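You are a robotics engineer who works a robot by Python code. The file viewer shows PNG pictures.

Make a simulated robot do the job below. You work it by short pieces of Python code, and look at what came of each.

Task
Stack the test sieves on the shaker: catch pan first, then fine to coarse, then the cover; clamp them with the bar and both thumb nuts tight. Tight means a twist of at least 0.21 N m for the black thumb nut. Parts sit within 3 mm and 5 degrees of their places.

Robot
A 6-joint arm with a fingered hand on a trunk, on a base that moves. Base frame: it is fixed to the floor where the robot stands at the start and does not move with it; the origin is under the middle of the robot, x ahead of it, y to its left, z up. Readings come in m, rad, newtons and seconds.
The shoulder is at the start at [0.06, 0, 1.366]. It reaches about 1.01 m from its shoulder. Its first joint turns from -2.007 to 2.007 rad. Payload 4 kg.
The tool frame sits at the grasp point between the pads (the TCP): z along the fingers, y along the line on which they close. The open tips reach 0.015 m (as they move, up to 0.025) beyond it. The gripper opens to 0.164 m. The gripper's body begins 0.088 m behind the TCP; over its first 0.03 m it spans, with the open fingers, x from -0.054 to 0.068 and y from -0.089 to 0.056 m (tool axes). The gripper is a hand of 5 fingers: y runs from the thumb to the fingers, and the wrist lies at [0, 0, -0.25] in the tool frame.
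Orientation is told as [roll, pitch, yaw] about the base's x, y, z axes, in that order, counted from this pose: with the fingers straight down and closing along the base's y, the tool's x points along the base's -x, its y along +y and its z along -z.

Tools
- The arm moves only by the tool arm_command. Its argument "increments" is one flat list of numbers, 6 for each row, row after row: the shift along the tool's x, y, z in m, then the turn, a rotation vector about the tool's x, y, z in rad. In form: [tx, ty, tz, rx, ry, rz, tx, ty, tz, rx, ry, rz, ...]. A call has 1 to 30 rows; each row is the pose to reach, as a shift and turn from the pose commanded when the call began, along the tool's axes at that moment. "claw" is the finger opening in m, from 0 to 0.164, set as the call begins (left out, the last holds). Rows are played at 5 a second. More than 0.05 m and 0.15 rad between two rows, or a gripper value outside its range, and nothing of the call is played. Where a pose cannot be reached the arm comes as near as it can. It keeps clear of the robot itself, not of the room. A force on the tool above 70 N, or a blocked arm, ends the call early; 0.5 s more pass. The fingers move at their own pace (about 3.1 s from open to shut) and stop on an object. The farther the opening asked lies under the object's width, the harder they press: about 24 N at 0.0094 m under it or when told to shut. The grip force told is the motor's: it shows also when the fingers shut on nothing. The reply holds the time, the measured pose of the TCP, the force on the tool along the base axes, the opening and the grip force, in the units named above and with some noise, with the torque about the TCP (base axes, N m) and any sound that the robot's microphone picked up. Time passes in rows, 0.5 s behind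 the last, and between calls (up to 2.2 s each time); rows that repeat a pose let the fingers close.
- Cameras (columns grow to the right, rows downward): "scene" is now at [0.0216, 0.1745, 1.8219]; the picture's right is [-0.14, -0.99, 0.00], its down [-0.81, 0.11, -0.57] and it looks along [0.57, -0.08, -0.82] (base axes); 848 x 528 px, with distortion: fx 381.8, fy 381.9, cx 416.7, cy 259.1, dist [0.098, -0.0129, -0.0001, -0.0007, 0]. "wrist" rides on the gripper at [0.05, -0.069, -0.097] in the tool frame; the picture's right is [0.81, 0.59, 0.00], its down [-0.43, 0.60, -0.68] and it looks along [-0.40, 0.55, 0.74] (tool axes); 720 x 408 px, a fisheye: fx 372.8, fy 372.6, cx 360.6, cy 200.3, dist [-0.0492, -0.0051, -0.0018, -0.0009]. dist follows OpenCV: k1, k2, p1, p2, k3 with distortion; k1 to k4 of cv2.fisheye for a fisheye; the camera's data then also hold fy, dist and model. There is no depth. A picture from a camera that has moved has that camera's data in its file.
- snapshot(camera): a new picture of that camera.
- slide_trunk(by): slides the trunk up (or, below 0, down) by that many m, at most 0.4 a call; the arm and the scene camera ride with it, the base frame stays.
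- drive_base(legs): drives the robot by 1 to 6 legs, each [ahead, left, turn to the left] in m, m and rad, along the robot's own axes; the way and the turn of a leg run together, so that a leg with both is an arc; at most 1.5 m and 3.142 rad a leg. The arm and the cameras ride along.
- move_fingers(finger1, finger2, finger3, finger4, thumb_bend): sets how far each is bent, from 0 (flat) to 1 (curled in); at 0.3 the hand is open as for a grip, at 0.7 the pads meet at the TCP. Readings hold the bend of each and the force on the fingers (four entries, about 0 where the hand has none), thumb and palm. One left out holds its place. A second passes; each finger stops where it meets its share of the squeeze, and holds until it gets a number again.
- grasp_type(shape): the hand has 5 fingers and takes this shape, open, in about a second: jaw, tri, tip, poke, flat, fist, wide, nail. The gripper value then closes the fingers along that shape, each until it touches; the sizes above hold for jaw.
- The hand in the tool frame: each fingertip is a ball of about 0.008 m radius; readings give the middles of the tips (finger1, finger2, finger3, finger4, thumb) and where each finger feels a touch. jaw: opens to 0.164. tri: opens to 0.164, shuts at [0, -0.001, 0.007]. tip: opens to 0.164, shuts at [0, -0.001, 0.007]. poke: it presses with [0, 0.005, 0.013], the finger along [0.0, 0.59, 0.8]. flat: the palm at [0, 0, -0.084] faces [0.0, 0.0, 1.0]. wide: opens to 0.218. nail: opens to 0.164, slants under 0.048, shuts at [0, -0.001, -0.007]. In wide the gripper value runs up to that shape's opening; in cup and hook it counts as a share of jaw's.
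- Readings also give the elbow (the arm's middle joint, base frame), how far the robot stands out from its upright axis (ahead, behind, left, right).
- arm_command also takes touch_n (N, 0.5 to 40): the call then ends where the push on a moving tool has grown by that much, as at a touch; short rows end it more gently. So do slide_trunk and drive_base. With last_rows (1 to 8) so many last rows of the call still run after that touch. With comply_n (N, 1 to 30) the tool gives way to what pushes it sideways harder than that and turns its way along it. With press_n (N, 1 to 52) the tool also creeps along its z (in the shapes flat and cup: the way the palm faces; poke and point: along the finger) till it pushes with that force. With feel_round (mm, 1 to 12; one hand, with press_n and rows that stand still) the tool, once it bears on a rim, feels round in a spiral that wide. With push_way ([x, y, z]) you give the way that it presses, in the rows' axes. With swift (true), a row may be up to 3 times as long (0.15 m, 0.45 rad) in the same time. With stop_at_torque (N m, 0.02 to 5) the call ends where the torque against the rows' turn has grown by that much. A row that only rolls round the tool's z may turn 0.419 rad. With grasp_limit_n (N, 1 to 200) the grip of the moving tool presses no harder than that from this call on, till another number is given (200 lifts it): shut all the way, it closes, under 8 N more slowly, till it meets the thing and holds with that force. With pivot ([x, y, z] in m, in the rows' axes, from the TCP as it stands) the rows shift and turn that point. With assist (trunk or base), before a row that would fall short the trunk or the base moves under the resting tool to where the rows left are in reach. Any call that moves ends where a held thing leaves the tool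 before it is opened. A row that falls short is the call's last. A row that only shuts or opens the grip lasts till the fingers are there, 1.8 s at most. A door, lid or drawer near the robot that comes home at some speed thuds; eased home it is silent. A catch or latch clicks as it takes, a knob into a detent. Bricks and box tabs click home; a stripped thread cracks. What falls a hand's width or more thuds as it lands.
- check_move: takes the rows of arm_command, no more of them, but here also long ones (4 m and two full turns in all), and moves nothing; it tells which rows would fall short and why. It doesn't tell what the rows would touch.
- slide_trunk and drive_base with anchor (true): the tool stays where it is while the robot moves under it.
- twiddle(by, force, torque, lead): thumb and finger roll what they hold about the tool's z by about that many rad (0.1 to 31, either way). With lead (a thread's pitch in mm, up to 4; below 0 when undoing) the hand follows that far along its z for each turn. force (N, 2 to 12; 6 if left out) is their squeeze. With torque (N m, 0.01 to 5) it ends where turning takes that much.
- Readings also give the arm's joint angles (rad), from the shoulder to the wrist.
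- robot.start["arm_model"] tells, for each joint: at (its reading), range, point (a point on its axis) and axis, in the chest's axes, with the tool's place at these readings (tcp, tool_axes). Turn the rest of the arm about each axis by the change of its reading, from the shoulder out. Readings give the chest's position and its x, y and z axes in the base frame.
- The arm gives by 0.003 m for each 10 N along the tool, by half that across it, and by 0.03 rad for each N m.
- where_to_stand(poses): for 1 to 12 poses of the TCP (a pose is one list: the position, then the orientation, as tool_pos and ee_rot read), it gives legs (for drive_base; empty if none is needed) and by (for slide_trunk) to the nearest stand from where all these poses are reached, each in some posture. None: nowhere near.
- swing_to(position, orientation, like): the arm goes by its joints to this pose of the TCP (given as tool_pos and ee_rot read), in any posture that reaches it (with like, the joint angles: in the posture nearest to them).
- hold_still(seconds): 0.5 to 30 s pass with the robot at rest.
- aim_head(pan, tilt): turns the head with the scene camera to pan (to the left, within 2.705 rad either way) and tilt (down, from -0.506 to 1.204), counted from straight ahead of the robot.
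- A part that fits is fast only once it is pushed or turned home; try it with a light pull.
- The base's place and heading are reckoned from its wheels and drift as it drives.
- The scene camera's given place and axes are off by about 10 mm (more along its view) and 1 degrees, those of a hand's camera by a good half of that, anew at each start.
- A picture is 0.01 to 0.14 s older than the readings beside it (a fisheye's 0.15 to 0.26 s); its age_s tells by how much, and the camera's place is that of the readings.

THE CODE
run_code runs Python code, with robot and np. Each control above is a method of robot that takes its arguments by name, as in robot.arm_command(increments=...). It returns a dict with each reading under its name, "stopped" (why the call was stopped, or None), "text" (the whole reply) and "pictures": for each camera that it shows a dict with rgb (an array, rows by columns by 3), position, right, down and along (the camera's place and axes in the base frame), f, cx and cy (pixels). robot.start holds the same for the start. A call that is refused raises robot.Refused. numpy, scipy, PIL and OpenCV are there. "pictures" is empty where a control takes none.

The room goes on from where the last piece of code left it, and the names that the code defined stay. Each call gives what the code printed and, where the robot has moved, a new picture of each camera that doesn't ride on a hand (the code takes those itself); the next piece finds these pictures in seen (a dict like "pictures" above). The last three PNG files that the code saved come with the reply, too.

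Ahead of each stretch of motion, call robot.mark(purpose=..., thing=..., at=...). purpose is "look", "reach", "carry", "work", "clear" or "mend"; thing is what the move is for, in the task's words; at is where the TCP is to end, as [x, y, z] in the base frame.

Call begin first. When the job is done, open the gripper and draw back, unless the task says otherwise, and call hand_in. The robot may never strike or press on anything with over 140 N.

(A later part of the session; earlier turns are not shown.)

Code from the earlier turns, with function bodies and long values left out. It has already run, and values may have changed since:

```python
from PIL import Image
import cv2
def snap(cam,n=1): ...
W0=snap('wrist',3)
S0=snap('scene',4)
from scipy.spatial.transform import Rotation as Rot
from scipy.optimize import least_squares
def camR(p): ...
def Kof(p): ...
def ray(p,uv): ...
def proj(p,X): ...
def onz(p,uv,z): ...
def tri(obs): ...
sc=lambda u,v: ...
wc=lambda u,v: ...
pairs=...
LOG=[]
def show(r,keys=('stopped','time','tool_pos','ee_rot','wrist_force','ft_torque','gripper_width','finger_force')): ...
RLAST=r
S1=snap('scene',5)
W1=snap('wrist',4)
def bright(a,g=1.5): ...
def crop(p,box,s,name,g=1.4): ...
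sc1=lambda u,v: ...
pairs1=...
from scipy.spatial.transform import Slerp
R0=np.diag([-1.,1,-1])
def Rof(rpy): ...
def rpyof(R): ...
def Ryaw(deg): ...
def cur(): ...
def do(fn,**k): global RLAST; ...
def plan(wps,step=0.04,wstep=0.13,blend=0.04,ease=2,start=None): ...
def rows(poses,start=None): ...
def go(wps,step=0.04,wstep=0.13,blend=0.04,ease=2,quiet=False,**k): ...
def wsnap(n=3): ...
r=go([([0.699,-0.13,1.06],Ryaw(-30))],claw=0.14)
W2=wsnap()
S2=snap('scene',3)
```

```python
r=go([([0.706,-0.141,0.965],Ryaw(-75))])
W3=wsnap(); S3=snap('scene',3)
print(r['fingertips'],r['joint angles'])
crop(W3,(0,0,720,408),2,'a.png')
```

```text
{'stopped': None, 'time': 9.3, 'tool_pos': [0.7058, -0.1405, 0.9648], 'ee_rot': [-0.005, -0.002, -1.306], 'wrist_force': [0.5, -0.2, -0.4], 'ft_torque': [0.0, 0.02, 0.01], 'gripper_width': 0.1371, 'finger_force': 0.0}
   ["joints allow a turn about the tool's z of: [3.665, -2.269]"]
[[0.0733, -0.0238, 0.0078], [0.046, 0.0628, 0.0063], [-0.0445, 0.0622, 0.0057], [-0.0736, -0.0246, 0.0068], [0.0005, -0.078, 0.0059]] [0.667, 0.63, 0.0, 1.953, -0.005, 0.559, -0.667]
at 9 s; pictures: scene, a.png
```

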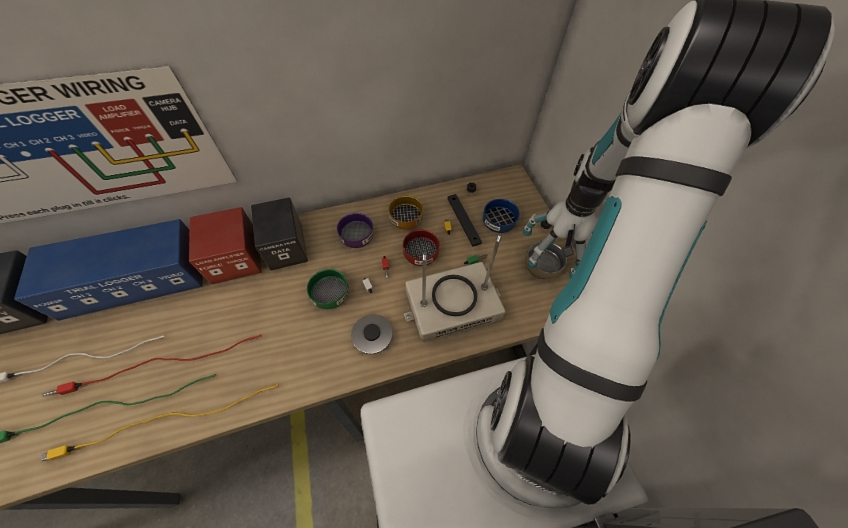

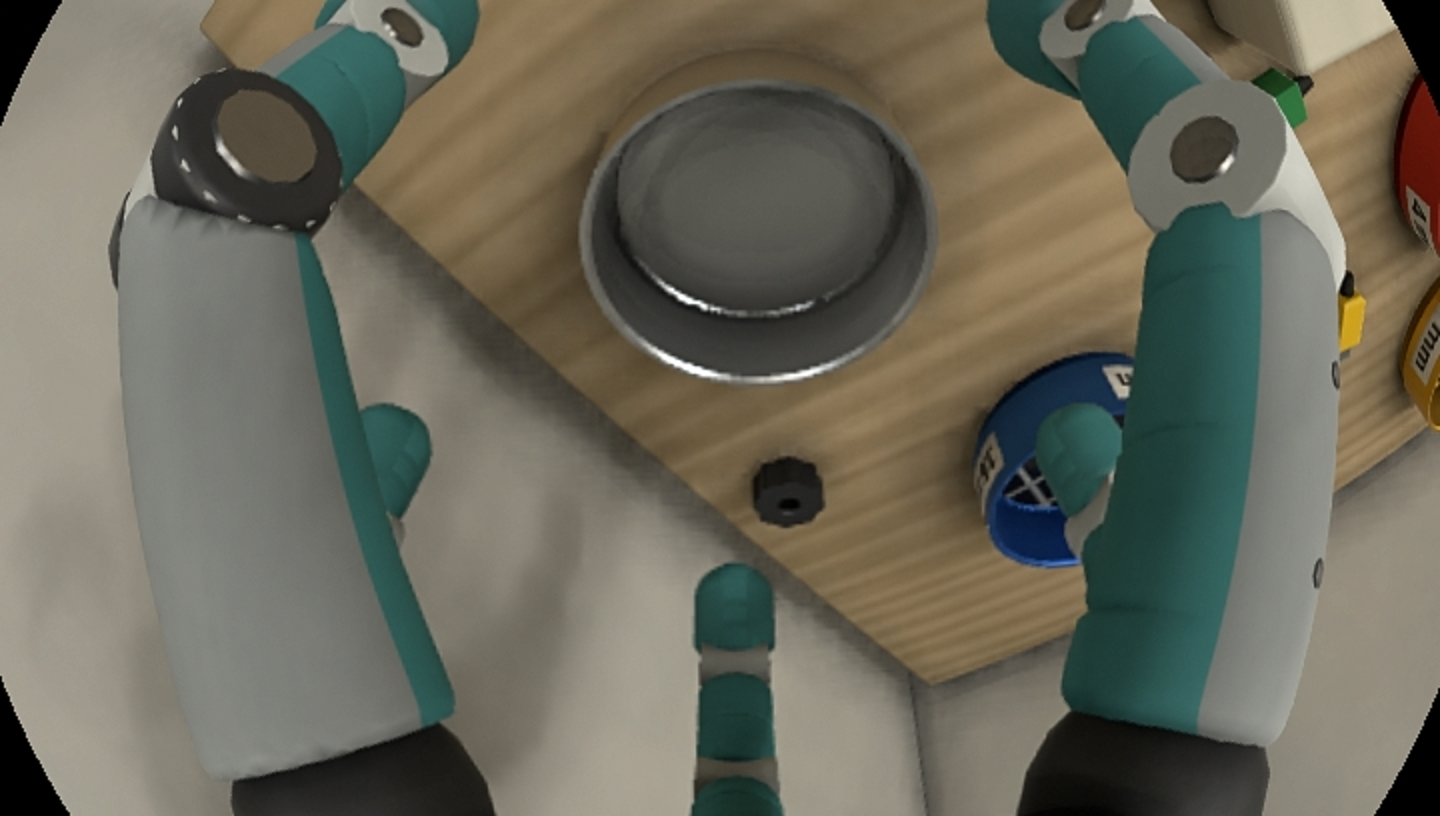

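```python
V={'W0':W0,'W1':W1,'W2':W2,'W3':W3,'S0':S0,'S1':S1,'S2':S2}
OBS={}
def add(k,v,uv): OBS.setdefault(k,{})[v]=np.array(uv,float)
for k,(a,b) in pairs.items():
    if k in('yel','white','nutA','nutB','ring','knob'): continue
    add(k,'S0',sc(*a)); add(k,'W0',wc(*b))
for k,(a,b) in pairs1.items():
    if k=='ring': continue
    add(k,'S1',sc1(*a)); add(k,'W1',wc(*b))
add('barh1','W2',wc(860,550)); add('barh2','W2',wc(924,376)); add('nutBh','W2',wc(519,325)); add('nutBh','W3',wc(790,503)); add('nutBh','S0',sc(1093,262))
add('tblback','W2',wc(490,572)); add('tblback','W3',wc(931,685)); add('tblback','S0',sc(975,38)); add('tablecorner','W3',wc(200,30))
add('shBR','W2',wc(1059,273)); add('shBR','W3',wc(1306,70)); add('rodbaseL','W2',wc(1357,233)); add('shFL','W2',wc(1414,133))
add('rodtopL','S1',sc1(647,452)); add('rodtopR','S0',sc(864,313))
def tiles(items,name,half=12,s=10,cols=7,g=1.5):
    from PIL import ImageDraw
    n=len(items); w=2*half*s; out=Image.new('RGB',(cols*w,((n+cols-1)//cols)*w))
    for i,(lab,p,uv) in enumerate(items):
        M=np.array([[s,0,w/2-s*uv[0]],[0,s,w/2-s*uv[1]]],float)
        t=Image.fromarray(cv2.warpAffine(bright(p['rgb'],g),M,(w,w),flags=cv2.INTER_CUBIC)); d=ImageDraw.Draw(t)
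        c=w/2
        for a,b in(((c-14,c),(c-4,c)),((c+4,c),(c+14,c)),((c,c-14),(c,c-4)),((c,c+4),(c,c+14))): d.line([a,b],fill=(255,0,0))
        d.text((3,3),lab,fill=(0,255,255)); d.rectangle([0,0,w-1,w-1],outline=(0,0,0)); out.paste(t,((i%cols)*w,(i//cols)*w))
    out.save(name)
it=[(k+' '+v,V[v],uv) for k in OBS for v,uv in OBS[k].items()]
print(len(it))
tiles(it[:28],'a.png',10,10); tiles(it[28:],'b.png',10,10)
for v in('W1','W2','W3'):
    p=V[v]; print(p['R'].T@(p['position']-p['tcp']), (p['R'].T@camR(p)).T.ravel())
```

```text
53
[ 0.0489 -0.0705 -0.0961] [ 0.8098  0.5866 -0.0001 -0.431   0.5948 -0.6786 -0.398   0.5496  0.7345]
[ 0.0499 -0.0686 -0.0976] [ 0.81    0.5864  0.0009 -0.4312  0.5965 -0.6769 -0.3975  0.5479  0.7361]
[ 0.0492 -0.0686 -0.0962] [ 0.8079  0.5893 -0.0003 -0.433   0.5932 -0.6788 -0.3998  0.5485  0.7344]
at 9 s; pictures: a.png, b.png
```

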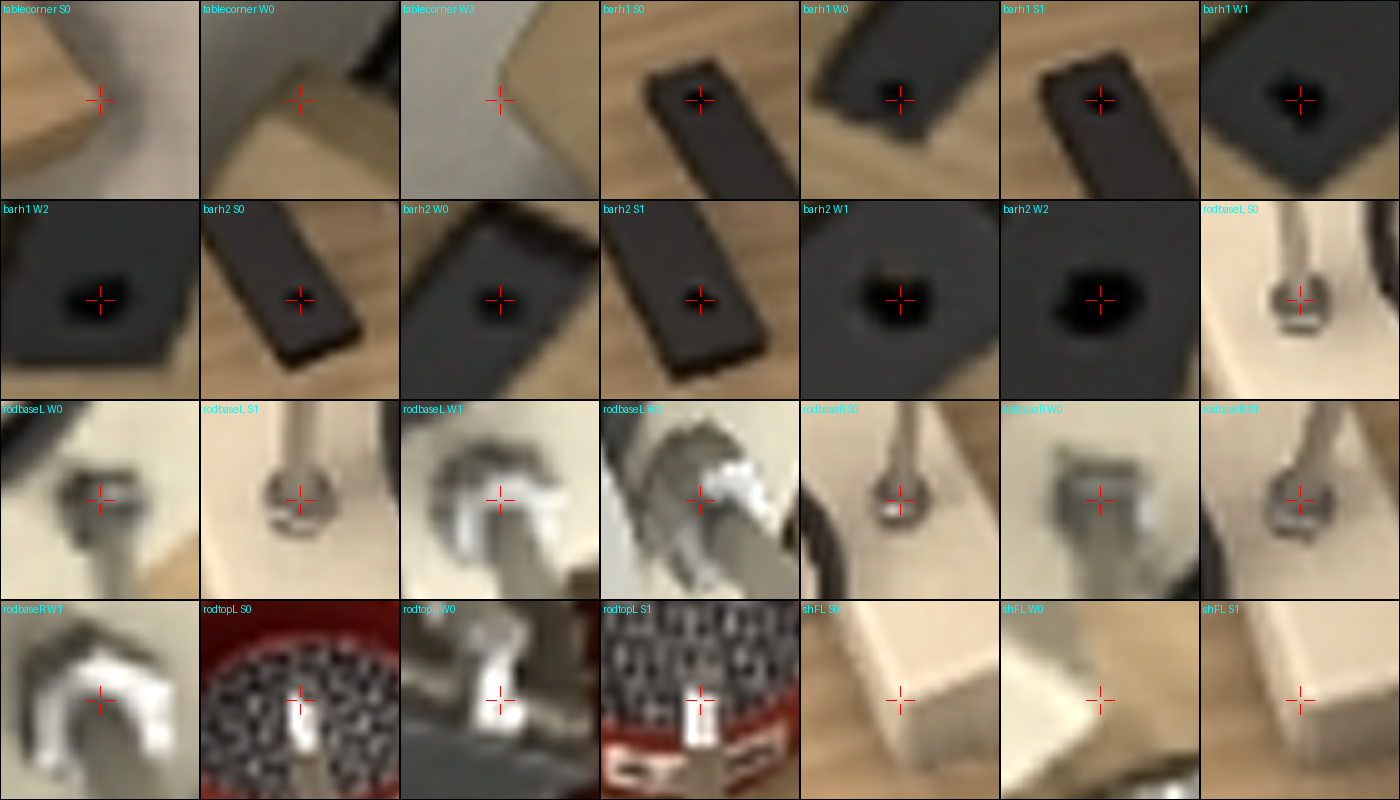

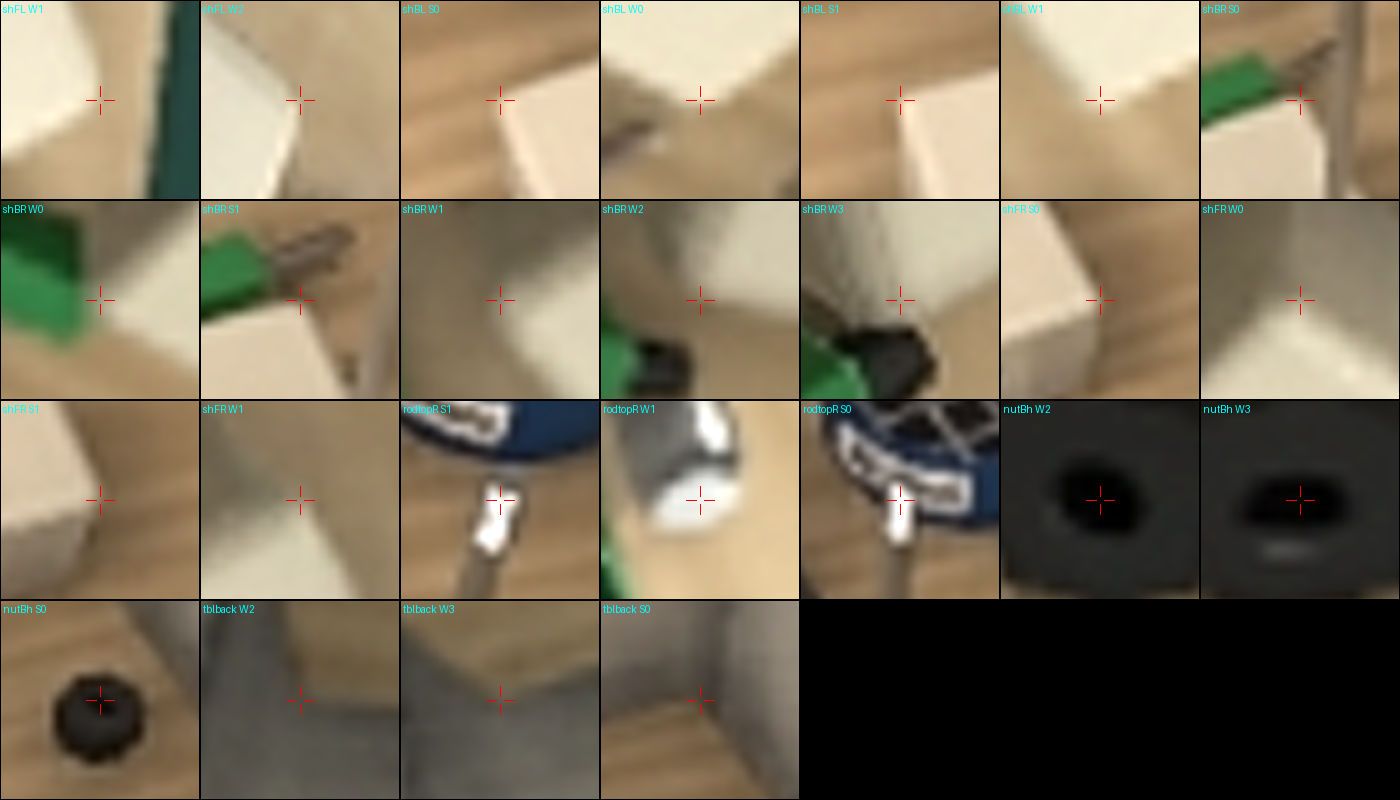

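```python
for i in range(4):
    p=robot.snapshot(camera='wrist')['pictures']['wrist']; print(p['position'],p['right'],p['along'],p['age_s'])
print(W3['position'],W3['right'],W3['along'])
def adj(k,v,dx,dy): OBS[k][v]=OBS[k][v]+np.array([dx,dy])/10
adj('tablecorner','W0',-28,5); adj('tablecorner','W3',0,-5);adj('barh1','W0',0,-3); adj('barh1','W1',-3,3); adj('barh1','W2',-3,0); adj('barh2','W0',0,3); adj('barh2','W1',-3,-4);adj('barh2','W2',-2,2)
adj('rodbaseR','W0',0,4); adj('shFL','W0',-3,8); adj('shBL','W0',0,10); adj('shBL','W1',3,12); adj('shBR','W0',3,5); adj('shBR','W2',-5,3); adj('shBR','W3',-3,15); adj('shFR','W0',-5,3); adj('shFR','W1',0,-3); adj('rodtopR','W1',-3,3); adj('nutBh','W3',-4,3); adj('nutBh','S0',0,5); adj('tblback','W2',-5,0); adj('rodtopL','W0',0,15)
def corr(p,c):
    q=dict(p); R=camR(p); R2=R@Rot.from_rotvec(c[3:6]).as_matrix()
    q['position']=np.array(p['position'])+R@c[:3]; q['right'],q['down'],q['along']=R2.T; return q
def basemove(p,b):
    q=dict(p); Rz=Rot.from_euler('z',b[2]).as_matrix(); c=np.array([.2,.04,0])
    q['position']=Rz@(np.array(p['position'])-c)+c+[b[0],b[1],0]
    for k in('right','down','along'): q[k]=Rz@np.array(p[k])
    return q
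names=list(OBS); X0=np.array([tri([(V[v],uv) for v,uv in OBS[k].items()])[0] for k in names])
def views(x):
    o={}
    for v,p in V.items():
        q=corr(p,x[0:6] if v[0]=='W' else x[6:12])
        if v[1:]=='0': q=basemove(q,x[12:15])
        o[v]=q
    return o
def res(x):
    vs=views(x); X=x[15:].reshape(-1,3); r=[]
    for i,k in enumerate(names):
        for v,uv in OBS[k].items(): r+=list((proj(vs[v],X[i])-uv)/(0.7 if v[0]=='W' else 0.4))
    r+=list(x[:15]/np.array([.004]*3+[.007]*3+[.007,.007,.012]+[.012]*3+[.005,.005,.01]))
    return np.array(r)
sol=least_squares(res,np.r_[np.zeros(15),X0.ravel()],loss='soft_l1',x_scale='jac')
x=sol.x; sd=np.sqrt(np.diag(np.linalg.inv(sol.jac.T@sol.jac)))
print(x[:15],'\n',sd[:15]); vs=views(x)
for i,k in enumerate(names): print(k,x[15+3*i:18+3*i],{v:list(np.round(proj(vs[v],x[15+3*i:18+3*i])-uv,1)) for v,uv in OBS[k].items()}.__repr__().replace('np.float64',''))
CW=x[:6].copy(); CS=x[6:12].copy(); PT={k:x[15+3*i:18+3*i].copy() for i,k in enumerate(names)}
```

```text
[ 0.6271 -0.1107  1.0612] [ 0.3574  0.934  -0.0042] [ 0.6308 -0.2447 -0.7363] 0.23
[ 0.6271 -0.1107  1.0612] [ 0.3574  0.934  -0.0042] [ 0.6308 -0.2447 -0.7363] 0.23
[ 0.6271 -0.1107  1.0612] [ 0.3574  0.934  -0.0042] [ 0.6308 -0.2447 -0.7363] 0.23
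[ 0.6271 -0.1107  1.0612] [ 0.3574  0.934  -0.0042] [ 0.6308 -0.2447 -0.7363] 0.23
[ 0.6271 -0.1107  1.0612] [ 0.3574  0.934  -0.0042] [ 0.6308 -0.2447 -0.7363]
[ 0.0021 -0.002   0.0009 -0.0035 -0.0096  0.0031 -0.0009 -0.0089 -0.0136  0.0026 -0.0128  0.0042 -0.0008 -0.0037  0.0018] 
 [0.0017 0.0031 0.0032 0.0033 0.0049 0.0052 0.0053 0.0053 0.0081 0.0043 0.0054 0.0066 0.0018 0.002  0.0023]
tablecorner [ 0.5831 -0.29    0.8413] {'S0': [(-0.3), (0.8)], 'W0': [(-0.4), (0.2)], 'W3': [(-0.2), (0.1)]}
barh1 [0.96   0.0878 0.8608] {'S0': [(-0.0), (-0.3)], 'W0': [(-0.1), (-0.4)], 'S1': [(0.0), (-0.0)], 'W1': [(0.9), (0.2)], 'W2': [(-0.3), (-0.0)]}
barh2 [0.8108 0.0372 0.8601] {'S0': [(0.2), (-0.0)], 'W0': [(0.3), (-0.0)], 'S1': [(-0.1), (0.1)], 'W1': [(0.4), (0.5)], 'W2': [(-1.2), (0.1)]}
rodbaseL [0.589  0.188  0.9029] {'S0': [(0.4), (0.4)], 'W0': [(0.7), (0.2)], 'S1': [(0.1), (0.1)], 'W1': [(-0.0), (0.2)], 'W2': [(-0.6), (0.8)]}
rodbaseR [0.6311 0.0362 0.9037] {'S0': [(0.3), (-0.1)], 'W0': [(0.2), (-0.3)], 'S1': [(0.0), (0.4)], 'W1': [(-0.3), (0.7)]}
rodtopL [0.5865 0.1879 1.1186] {'S0': [(-0.0), (0.4)], 'W0': [(-0.2), (0.4)], 'S1': [(0.0), (-0.1)]}
shFL [0.5118 0.1932 0.8955] {'S0': [(-0.3), (-0.2)], 'W0': [(0.9), (-0.0)], 'S1': [(0.5), (0.2)], 'W1': [(0.2), (-0.1)], 'W2': [(-0.7), (0.8)]}
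shBL [0.6521 0.2325 0.8977] {'S0': [(-0.1), (-0.1)], 'W0': [(0.8), (-0.5)], 'S1': [(0.1), (-0.1)], 'W1': [(-0.1), (0.1)]}
shBR [0.7082 0.0329 0.8972] {'S0': [(-0.0), (-0.4)], 'W0': [(-1.1), (0.0)], 'S1': [(0.0), (0.2)], 'W1': [(-0.2), (1.3)], 'W2': [(-3.6), (-2.1)], 'W3': [(0.8), (-0.4)]}
shFR [ 0.5663 -0.0071  0.8966] {'S0': [(-0.1), (0.2)], 'W0': [(-1.1), (-0.4)], 'S1': [(-0.0), (-0.2)], 'W1': [(0.4), (0.2)]}
rodtopR [0.6287 0.0368 1.1194] {'S1': [(-0.2), (-0.6)], 'W1': [(0.5), (-1.0)], 'S0': [(-0.3), (-1.0)]}
nutBh [ 0.8596 -0.171   0.8637] {'W2': [(-0.6), (-1.7)], 'W3': [(0.8), (0.6)], 'S0': [(-0.1), (0.3)]}
tblback [ 1.1134 -0.1439  0.846 ] {'W2': [(-0.3), (-3.7)], 'W3': [(1.0), (0.3)], 'S0': [(0.1), (-0.2)]}
at 9 s; pictures: none, as the robot has not moved
```

```python
Wn=wsnap()
g=lambda a:cv2.cvtColor(a,cv2.COLOR_RGB2GRAY).astype(np.float32)
print(cv2.phaseCorrelate(g(Wn['rgb'])[20:270,270:480],g(W3['rgb'])[20:270,270:480]), np.abs(g(Wn['rgb'])-g(W3['rgb'])).mean())
r=do('hold_still',seconds=0.5); show(r)
W3b=wsnap(); print(W3b['position'],W3b['right'],W3b['along'],W3b['age_s'])
print(cv2.phaseCorrelate(g(W3b['rgb'])[20:270,270:480],g(W3['rgb'])[20:270,270:480]), np.abs(g(W3b['rgb'])-g(W3['rgb'])).mean())
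p=W3b;print(p['R'].T@(p['position']-p['tcp']), (p['R'].T@camR(p)).T.ravel())
crop(W3b,(270,10,490,210),5,'a.png')
```

```text
((0.008576666158859325, -0.013937572344900673), 0.9917768701623987) 1.3962895
{'stopped': None, 'time': 9.8, 'tool_pos': [0.7056, -0.1405, 0.9651], 'ee_rot': [-0.004, -0.002, -1.305], 'wrist_force': [-0.1, -0.7, -0.2], 'ft_torque': [-0.03, 0.0, 0.03], 'gripper_width': 0.1371, 'finger_force': 0.0}
   ['mean force: [0.13, -0.01, -0.31]']
[ 0.6269 -0.1107  1.0614] [ 0.3559  0.9345 -0.0042] [ 0.6314 -0.2437 -0.7362] 0.242
((-0.07989296899391718, -1.7102441645163253), 1.0269887303952818) 1.6965686
[ 0.0492 -0.0685 -0.0961] [ 0.8082  0.5889  0.0002 -0.4325  0.5939 -0.6784 -0.3996  0.5482  0.7347]
at 10 s; pictures: scene, a.png
```

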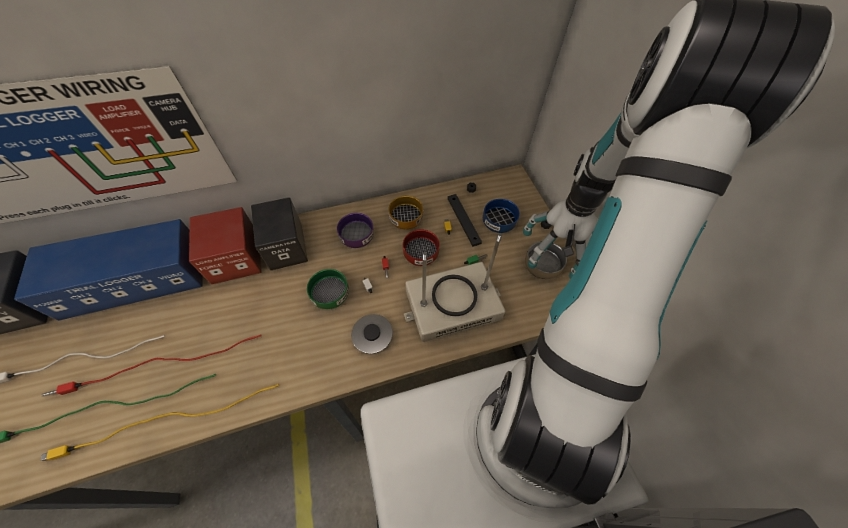

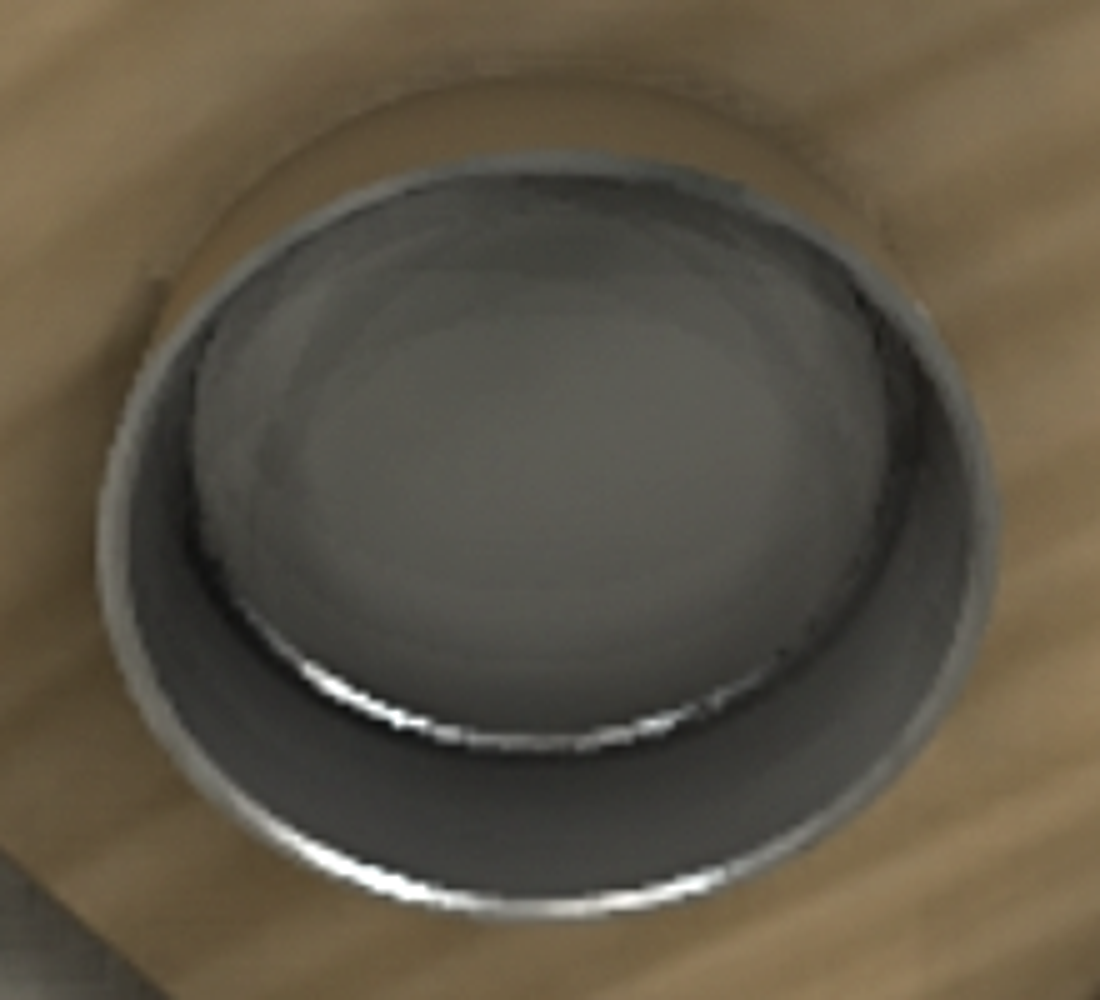

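```python
from scipy.ndimage import map_coordinates, gaussian_filter1d
def circ(c,r,a): a=np.asarray(a); return np.c_[c[0]+r*np.cos(a),c[1]+r*np.sin(a),np.full(len(a),c[2])]
def edges(p,img,c,r,angs,rng=4,sign=0,thr=2):
    """edge points near the projected circle; sign>0: img rises outward"""
    uv=proj(p,circ(c,r,angs)); t=proj(p,circ(c,r,angs+1e-3))-uv; t/=np.linalg.norm(t,axis=1)[:,None]
    n=np.c_[t[:,1],-t[:,0]]; o=proj(p,circ(c,r*1.01,angs))-uv; n*=np.sign((n*o).sum(1))[:,None]
    s=np.arange(-rng-1.5,rng+1.51,.25); out=[]
    for u,nn,tt in zip(uv,n,t):
        if not(3<u[0]<img.shape[1]-4 and 3<u[1]<img.shape[0]-4): continue
        pr=np.mean([map_coordinates(img,[u[1]+s*nn[1]+k*tt[1],u[0]+s*nn[0]+k*tt[0]],order=1,mode='nearest') for k in(-1,0,1)],0)
        d=gaussian_filter1d(pr,2.0,order=1,mode='nearest')*4; d=np.abs(d) if sign==0 else d*sign
        i=np.argmax(d[6:-6])+6
        if d[i]<thr or i in(6,len(s)-7): continue
        off=0.5*(d[i-1]-d[i+1])/(d[i-1]-2*d[i]+d[i+1]-1e-9)
        out.append(u+nn*(s[i]+.25*off))
    return np.array(out).reshape(-1,2)
def circres(p,E,c,r):
    X=onz(p,E,c[2]).reshape(-1,3); a=np.arctan2(X[:,1]-c[1],X[:,0]-c[0])
    u=proj(p,circ(c,r,a)).reshape(-1,2); t=proj(p,circ(c,r,a+1e-3)).reshape(-1,2)-u; t/=np.linalg.norm(t,axis=1)[:,None]
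    return (E-u)[:,0]*t[:,1]-(E-u)[:,1]*t[:,0]
def over(p,box,s,name,circles=(),pts=(),E=(),lines=(),g=1.5):
    from PIL import ImageDraw
    im=Image.fromarray(bright(p['rgb'],g)).crop(box); im=im.resize((im.width*s,im.height*s),Image.BICUBIC); d=ImageDraw.Draw(im)
    T=lambda uv:(np.array(uv).reshape(-1,2)-box[:2]+.5)*s-.5
    for c,r in circles:
        for q in T(proj(p,circ(c,r,np.linspace(0,2*np.pi,90)))): d.ellipse([q[0]-1,q[1]-1,q[0]+1,q[1]+1],fill=(255,0,255))
    for a,b in lines:
        for q in T(proj(p,np.linspace(a,b,30))): d.ellipse([q[0]-1,q[1]-1,q[0]+1,q[1]+1],fill=(255,0,255))
    for X in pts:
        q=T(proj(p,X))[0]; d.line([q[0]-6,q[1],q[0]+6,q[1]],fill=(255,0,0)); d.line([q[0],q[1]-6,q[0],q[1]+6],fill=(255,0,0))
    for q in T(E) if len(E) else []: d.ellipse([q[0]-1.5,q[1]-1.5,q[0]+1.5,q[1]+1.5],fill=(0,255,0))
    if name: im.save(name)
    return im
def chroma(p): a=p['rgb'].astype(float); return 100*(a[...,0]-a[...,2])/(a.sum(2)/3+20)
def gray(p): return p['rgb'].astype(float).mean(2)
V['W3b']=W3b; vs=views(x)
man={'W3b':[(270+(u+.5)/5-.5,10+(v+.5)/5-.5) for u,v in[(97,560),(1002,530),(550,922),(550,150),(200,790),(900,782)]],
     'W2':[wc(*q) for q in[(543,130),(799,125),(672,240),(670,11)]]}
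f=least_squares(lambda y:np.concatenate([circres(vs[v],np.array(e),y[:3],y[3]) for v,e in man.items()]),[.71,-.14,.89,.05]);print(f.x,f.fun)
A=np.linspace(0,2*np.pi,72,endpoint=False)
EP={}
for v in('W0','W1','W2','W3b','S0','S1'):
    EP[v]=edges(vs[v],chroma(V[v]),f.x[:3],f.x[3],A,4,1)
    ff=least_squares(lambda y:circres(vs[v],EP[v],[y[0],y[1],y[2]],0.05),f.x[:3],loss='soft_l1',f_scale=.3); print(v,len(EP[v]),ff.x,np.median(abs(ff.fun)))
over(vs['W3b'],(270,10,490,210),5,'a.png',[(f.x[:3],f.x[3])],E=EP['W3b'])
tips=np.array(W3b['st']['fingertips'])@W3b['R'].T+W3b['tcp']
over(vs['W3b'],(0,0,720,408),2,'b.png',pts=tips)
```

```text
[ 0.7279 -0.1385  0.8865  0.0498] [ 0.5443 -0.1539  0.1241  0.6144 -0.1321 -0.6897 -0.3485 -0.1387  1.1029 -1.0897]
W0 72 [ 0.726  -0.1421  0.8891] 0.1797881605259864
W1 28 [ 0.7285 -0.1402  0.8855] 0.10157816236121636
W2 72 [ 0.7269 -0.1392  0.888 ] 0.15167058187721325
W3b 72 [ 0.7287 -0.1388  0.8854] 0.2519117283642246
S0 72 [ 0.7182 -0.1367  0.8981] 0.18069258084430065
S1 72 [ 0.7205 -0.1365  0.8964] 0.10147289121053765
at 10 s; pictures: a.png, b.png
```

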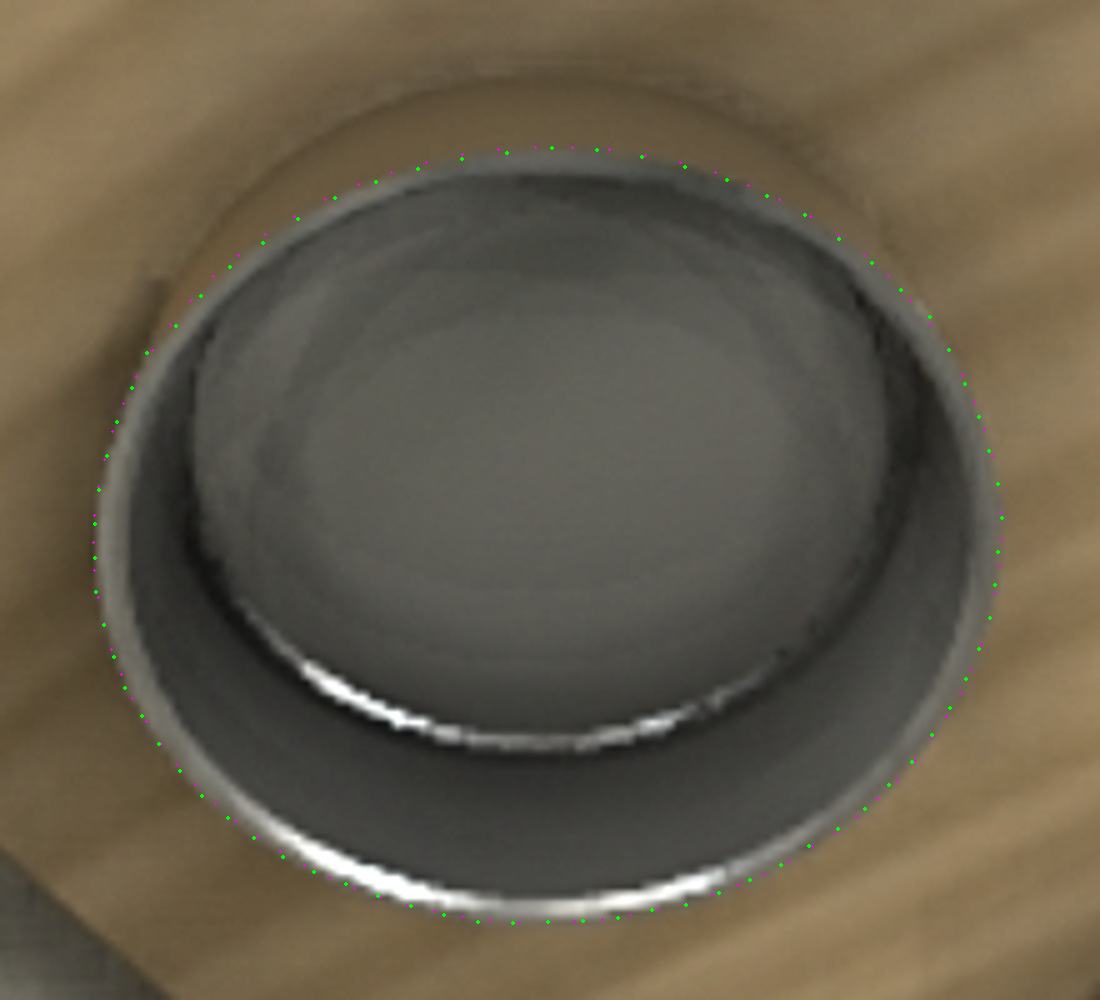

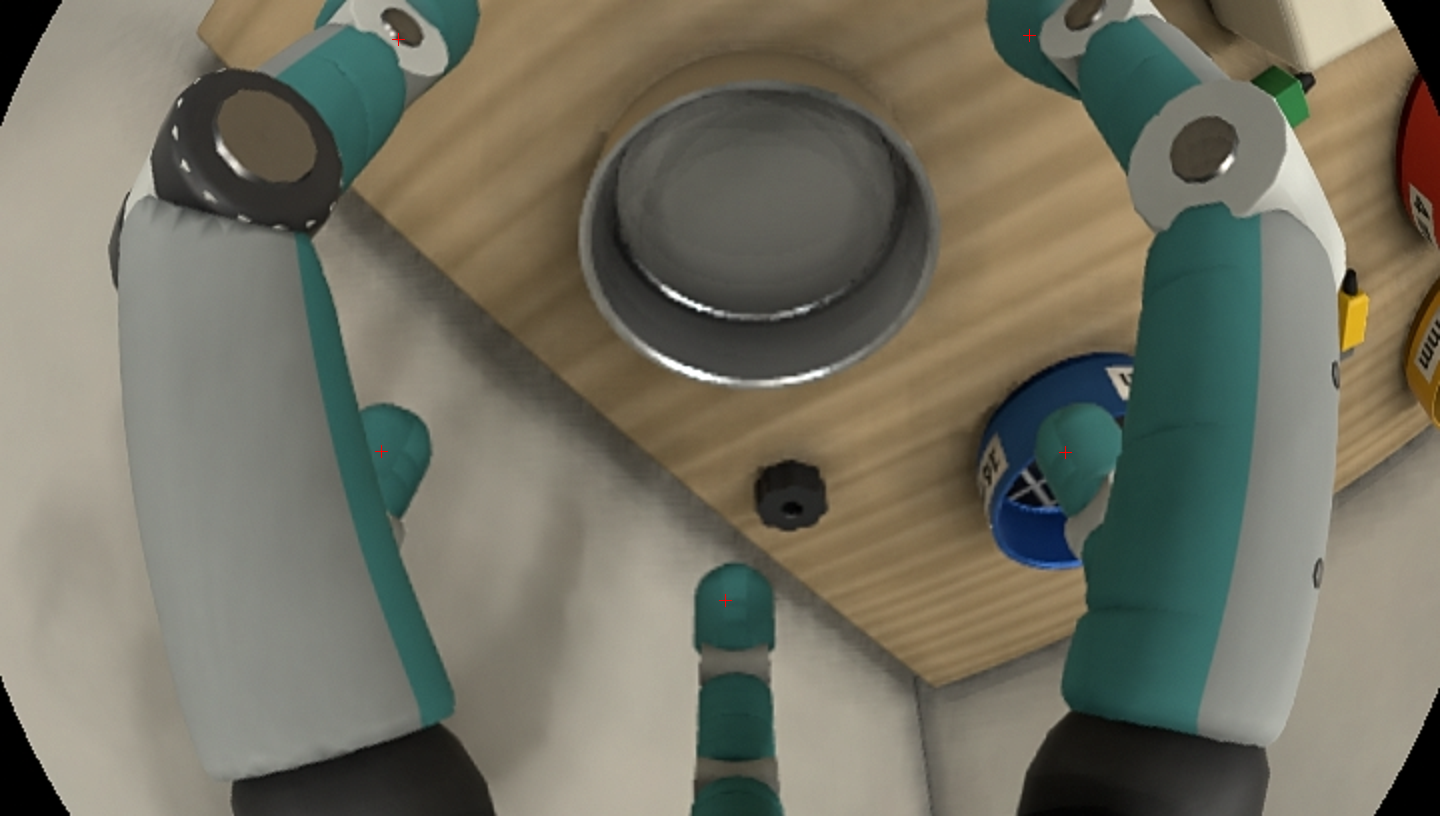

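```python
# nominal camera in the tool frame
Rn=np.array([[0.809,0.5878,0],[-0.4323,0.595,-0.6776],[-0.3983,0.5482,0.7354]]).T; u_,_,vt_=np.linalg.svd(Rn); Rn=u_@vt_; tn=np.array([0.0499,-0.0687,-0.097])
def toolcam(c=None):
    q={k:W3b[k] for k in('f','fy','cx','cy','dist','model')}; q['position']=tn.copy(); q['right'],q['down'],q['along']=Rn.T
    return q if c is None else corr(q,c)
ch=chroma(W3b)
TIPOBS=[]
def tipfit(p,c0,r0,a0,a1):
    img=chroma(p); E=[]
    s=np.arange(-5,5.01,.25)
    for a in np.radians(np.linspace(a0,a1,25)):
        n=np.array([np.cos(a),np.sin(a)]); u=np.array(c0)+r0*n
        pr=map_coordinates(img,[u[1]+s*n[1],u[0]+s*n[0]],order=1); d=gaussian_filter1d(pr,2,order=1,mode='nearest'); E.append(u+n*s[np.argmax(d)])
    E=np.array(E); D=ray(toolcam(),E)
    f=least_squares(lambda y:np.arccos(D@ray(toolcam(),y[:2]))*373-y[2],[*c0,r0],loss='soft_l1',f_scale=.3)
    return f.x,np.median(abs(f.fun)),E
o3=tipfit(W2,wc(735,603),20,175,365); o2=tipfit(W2,wc(1079,446),21,160,320); o4=tipfit(W2,wc(388,446),21,240,375); o31=tipfit(W1,wc(734,628),19,175,365)
for o,t in((o3,W3b['st']['fingertips'][2]),(o2,W3b['st']['fingertips'][1]),(o4,W3b['st']['fingertips'][3]),(o31,[-0.0527,0.073,0.0068])):
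    print(o[:2],proj(toolcam(),t),o[0][2]/373*np.linalg.norm(t-tn))
    TIPOBS.append((np.array(t),o[0][:2]))
over(W2,(150,170,590,340),3,'a.png',E=np.vstack([o3[2],o2[2],o4[2]]))
```

```text
(array([367.0882, 300.4425,  19.5161]), np.float64(0.27767091505443986)) [361.7246 296.6931] 0.010008899823090774
(array([540.3112, 224.1684,  22.9684]), np.float64(0.3055156252936335)) [530.058  222.9785] 0.010299894731490428
(array([192.941 , 225.2299,  22.4885]), np.float64(0.3476179592740749)) [191.491  221.5203] 0.010083466165349428
(array([366.3404, 311.7812,  18.3637]), np.float64(0.7046389591028728)) [361.1309 308.1953] 0.010014901482983656
at 10 s; pictures: a.png
```

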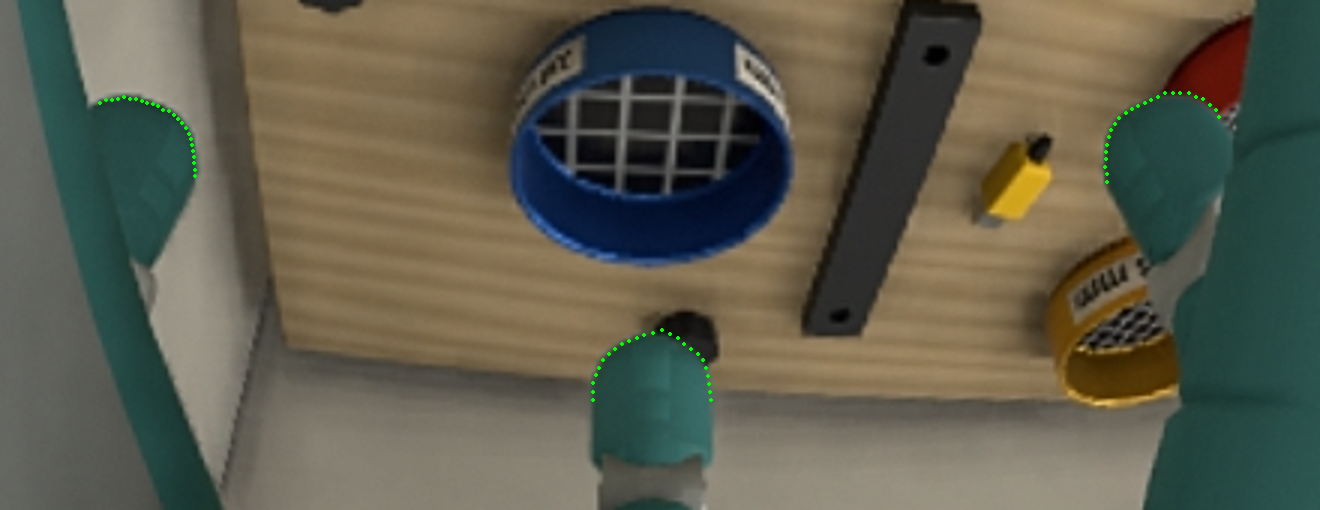

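```python
CIR={'pan':dict(c=np.array([.728,-.139,.886]),r=.05,E={v:EP[v] for v in('W0','W1','W2','W3b','S0','S1')})}
OBS['nutBh']['W3b']=np.array(wc(791,508)); OBS['tblback']['W3b']=np.array(wc(935,687)); OBS['tablecorner']['W3b']=np.array(wc(197,33)); OBS['shBR']['W3b']=np.array(wc(1308,69))
for k in OBS: OBS[k].pop('W3',None)
V.pop('W3',None); V.pop('S2',None)
UNS={'W2':4}
def BA(verbose=True):
    global CW,CS,VS,BM,COV
    vn=list(V); pn=[k for k in OBS if len(OBS[k])>1]; cn=list(CIR)
    def unpack(x):
        o={}
        for i,v in enumerate(vn):
            q=corr(V[v],x[0:6] if v[0]=='W' else x[6:12]); q=corr(q,x[15+6*i:21+6*i])
            if v[1:]=='0': q=basemove(q,x[12:15])
            o[v]=q
        j=15+6*len(vn); X=x[j:j+3*len(pn)].reshape(-1,3); C=x[j+3*len(pn):].reshape(-1,4)
        return o,X,C
    def res(x):
        vs,X,C=unpack(x); r=[]
        for i,k in enumerate(pn):
            for v,uv in OBS[k].items(): r.append((proj(vs[v],X[i])-uv)/((0.6 if v[0]=='W' else 0.35)*(2 if k[:2] in('sh','tb','ta') else 1)))
        for i,k in enumerate(cn):
            for v,E in CIR[k]['E'].items(): r.append(circres(vs[v],E,C[i,:3],C[i,3])/(0.35*np.sqrt(max(len(E)/6,1))))
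        tc=toolcam(x[:6]); d=np.array([proj(tc,t)-uv for t,uv in TIPOBS])
        r.append(np.array([d[0,0]/.8,d[3,0]/.8,(d[1,0]+d[2,0])/2/.8,(d[1,1]-d[2,1])/2,d[0,1]/5,(d[1,1]+d[2,1])/2/5]))
        r.append(x[:15]/np.array([.004]*3+[.007]*3+[.007,.007,.012]+[.012]*3+[.005,.005,.01]))
        for i,v in enumerate(vn): r.append(x[15+6*i:21+6*i]/np.array([.0004]*3+[.0012]*3)/UNS.get(v,1))
        return np.concatenate(r)
    for k in pn:
        if k not in PT: PT[k]=tri([(corr(V[v],CW if v[0]=='W' else CS),uv) for v,uv in OBS[k].items()])[0]
    x0=np.r_[CW,CS,BM,np.zeros(6*len(vn)),np.ravel([PT[k] for k in pn]),np.ravel([np.r_[CIR[k]['c'],CIR[k]['r']] for k in cn])]
    s=least_squares(res,x0,loss='soft_l1',f_scale=1.5,x_scale=0.001); x=s.x
    sd=np.sqrt(np.diag(np.linalg.inv(s.jac.T@s.jac)))
    CW,CS,BM=x[:6].copy(),x[6:12].copy(),x[12:15].copy(); VS,X,C=unpack(x)
    for i,k in enumerate(pn): PT[k]=X[i].copy()
    for i,k in enumerate(cn): CIR[k]['c']=C[i,:3].copy(); CIR[k]['r']=C[i,3]
    if verbose:
        print('cost',s.cost,len(s.fun)); print('CW',CW,sd[:6]); print('CS',CS,sd[6:12]); print('BM',BM)
        for i,v in enumerate(vn): print(v,x[15+6*i:21+6*i])
        for k in pn: print(k,PT[k],' '.join('%s(%.1f,%.1f)'%(v,*(proj(VS[v],PT[k])-uv)) for v,uv in OBS[k].items()))
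        for k in cn: print(k,CIR[k]['c'],round(CIR[k]['r'],4),' '.join('%s:%.2f'%(v,np.median(abs(circres(VS[v],E,CIR[k]['c'],CIR[k]['r'])))) for v,E in CIR[k]['E'].items()))
BM=x[12:15].copy()
BA()
```

```text
cost 34.819298750270136 551
CW [-0.0016 -0.0014  0.0017 -0.0003 -0.0043  0.0071] [0.0009 0.0015 0.0017 0.0031 0.0044 0.0029]
CS [-0.0057 -0.0147 -0.0099 -0.0033 -0.0075  0.0002] [0.0051 0.0037 0.0059 0.0037 0.0047 0.0043]
BM [ 0.0002 -0.0028  0.0013]
W0 [-0.0001  0.     -0.0001  0.0001 -0.0001 -0.0002]
W1 [ 0.0002 -0.0002  0.      0.0001  0.0002 -0.0001]
W2 [-0.0005  0.      0.0016  0.0025 -0.0011  0.0011]
S0 [-0.     -0.     -0.      0.0003  0.     -0.0001]
S1 [ 0.     -0.      0.     -0.0004 -0.0001  0.0001]
W3b [ 0.0001  0.0002 -0.     -0.0004  0.0003  0.0003]
tablecorner [ 0.584  -0.2907  0.8441] S0(0.0,0.6) W0(-1.5,0.7) W3b(-0.1,-0.4)
barh1 [0.9615 0.087  0.8571] S0(-0.1,-0.4) W0(-0.6,-0.5) S1(0.1,-0.2) W1(0.3,-0.1) W2(0.4,-0.2)
barh2 [0.8117 0.0364 0.8577] S0(0.2,-0.0) W0(-0.0,-0.1) S1(-0.1,0.1) W1(0.0,0.3) W2(-0.1,0.0)
rodbaseL [0.5899 0.1873 0.9023] S0(0.3,0.4) W0(0.7,0.1) S1(0.1,0.0) W1(-0.4,0.1) W2(-0.1,0.4)
rodbaseR [0.632  0.0357 0.9031] S0(0.3,-0.1) W0(0.2,-0.1) S1(0.1,0.4) W1(-0.4,0.8)
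rodtopL [0.5892 0.1885 1.1169] S0(-0.1,0.4) W0(-0.1,0.1) S1(0.1,-0.2)
shFL [0.5126 0.1925 0.8957] S0(-0.3,-0.2) W0(1.0,-0.0) S1(0.5,0.2) W1(-0.1,-0.2) W2(-0.4,0.5)
shBL [0.6525 0.2316 0.897 ] S0(-0.2,-0.2) W0(0.9,-0.5) S1(0.2,-0.2) W1(-0.2,-0.0)
shBR [0.7079 0.0328 0.8967] S0(-0.1,-0.2) W0(-0.5,0.3) S1(0.0,0.4) W1(0.8,1.6) W2(-0.5,-2.4) W3b(0.1,0.8)
shFR [ 0.567  -0.0076  0.8967] S0(-0.0,0.3) W0(-1.0,-0.2) S1(0.1,-0.0) W1(0.3,0.4)
rodtopR [0.6309 0.0378 1.1182] S1(-0.1,-0.4) W1(0.5,-0.8) S0(-0.3,-0.8)
nutBh [ 0.8578 -0.172   0.8665] W2(-0.1,-0.0) S0(0.4,0.0) W3b(0.3,-0.1)
tblback [ 1.1091 -0.1437  0.8492] W2(0.8,-0.6) S0(0.2,-0.6) W3b(-0.2,0.1)
pan [ 0.7289 -0.1411  0.8844] 0.0502 W0:0.21 W1:0.14 W2:0.13 W3b:0.20 S0:0.19 S1:0.15
at 10 s; pictures: none, as the robot has not moved
```

```python
c=CIR['pan']['c']
f=least_squares(lambda y:circres(VS['W3b'],np.array([[270+550.5/5-.5,10+74.5/5-.5],[270+300.5/5-.5,10+150.5/5-.5]]),[c[0],c[1],y[0]],.05),[.85]);print('pan wall bottom',f.x,f.fun)
f=least_squares(lambda y:circres(VS['W3b'],np.array([[270+u/5-.4,10+v/5-.4] for u,v in[(550,176),(128,560),(972,530),(550,898)]]),[c[0],c[1],c[2]],y[0]),[.047]);print('pan inner r',f.x,f.fun)
def facing(p,c,side,half=75):
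    a=np.arctan2(c[1]-p['position'][1],c[0]-p['position'][0])+(np.pi if side=='near' else 0)
    return a+np.radians(np.linspace(-half,half,31))
for k,uv in dict(blue=(1034,236),yel=(555,218),red=(632,395),pur=(301,310),grn=(162,604)).items():
    PT[k]=onz(VS['S1'],sc1(*uv),0.8844); print(k,PT[k])
PT['ring']=tri([(VS['S1'],sc1(799,649)),(VS['W1'],wc(963,303))])[0]; print('ring',PT['ring'],(PT['rodbaseL']+PT['rodbaseR'])/2)
PT['knob']=tri([(VS['S1'],sc1(385,836)),(VS['W0'],wc(961,510)),(VS['W2'],wc(1426,228))]); print(PT['knob']); PT['knob']=PT['knob'][0]
cs=[(PT[k],.05) for k in('blue','yel','red','pur','grn')]
over(VS['W1'],(170,50,570,320),4,'a.png',cs+[(np.r_[PT['ring'][:2],.902],.05)])
over(VS['S1'],(295,165,585,365),5,'b.png',cs+[(np.r_[PT['ring'][:2],.902],.05)])
crop(W1,(420,90,540,210),9,'c.png')
```

```text
pan wall bottom [0.8553] [-0.3796  0.4851]
pan inner r [0.0468] [-0.9676  0.5857 -0.3442  1.1188]
blue [ 0.8829 -0.0432  0.8844]
yel [0.9026 0.232  0.8844]
red [0.7768 0.1899 0.8844]
pur [0.8383 0.3748 0.8844]
grn [0.652  0.4318 0.8844]
ring [0.6117 0.1105 0.8994] [0.6109 0.1115 0.9027]
(array([0.5333, 0.3143, 0.8646]), [array([ 0.3, -0.2]), array([ 0.8, -0.8]), array([-0. ,  1.4])])
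at 10 s; pictures: a.png, b.png, c.png
```

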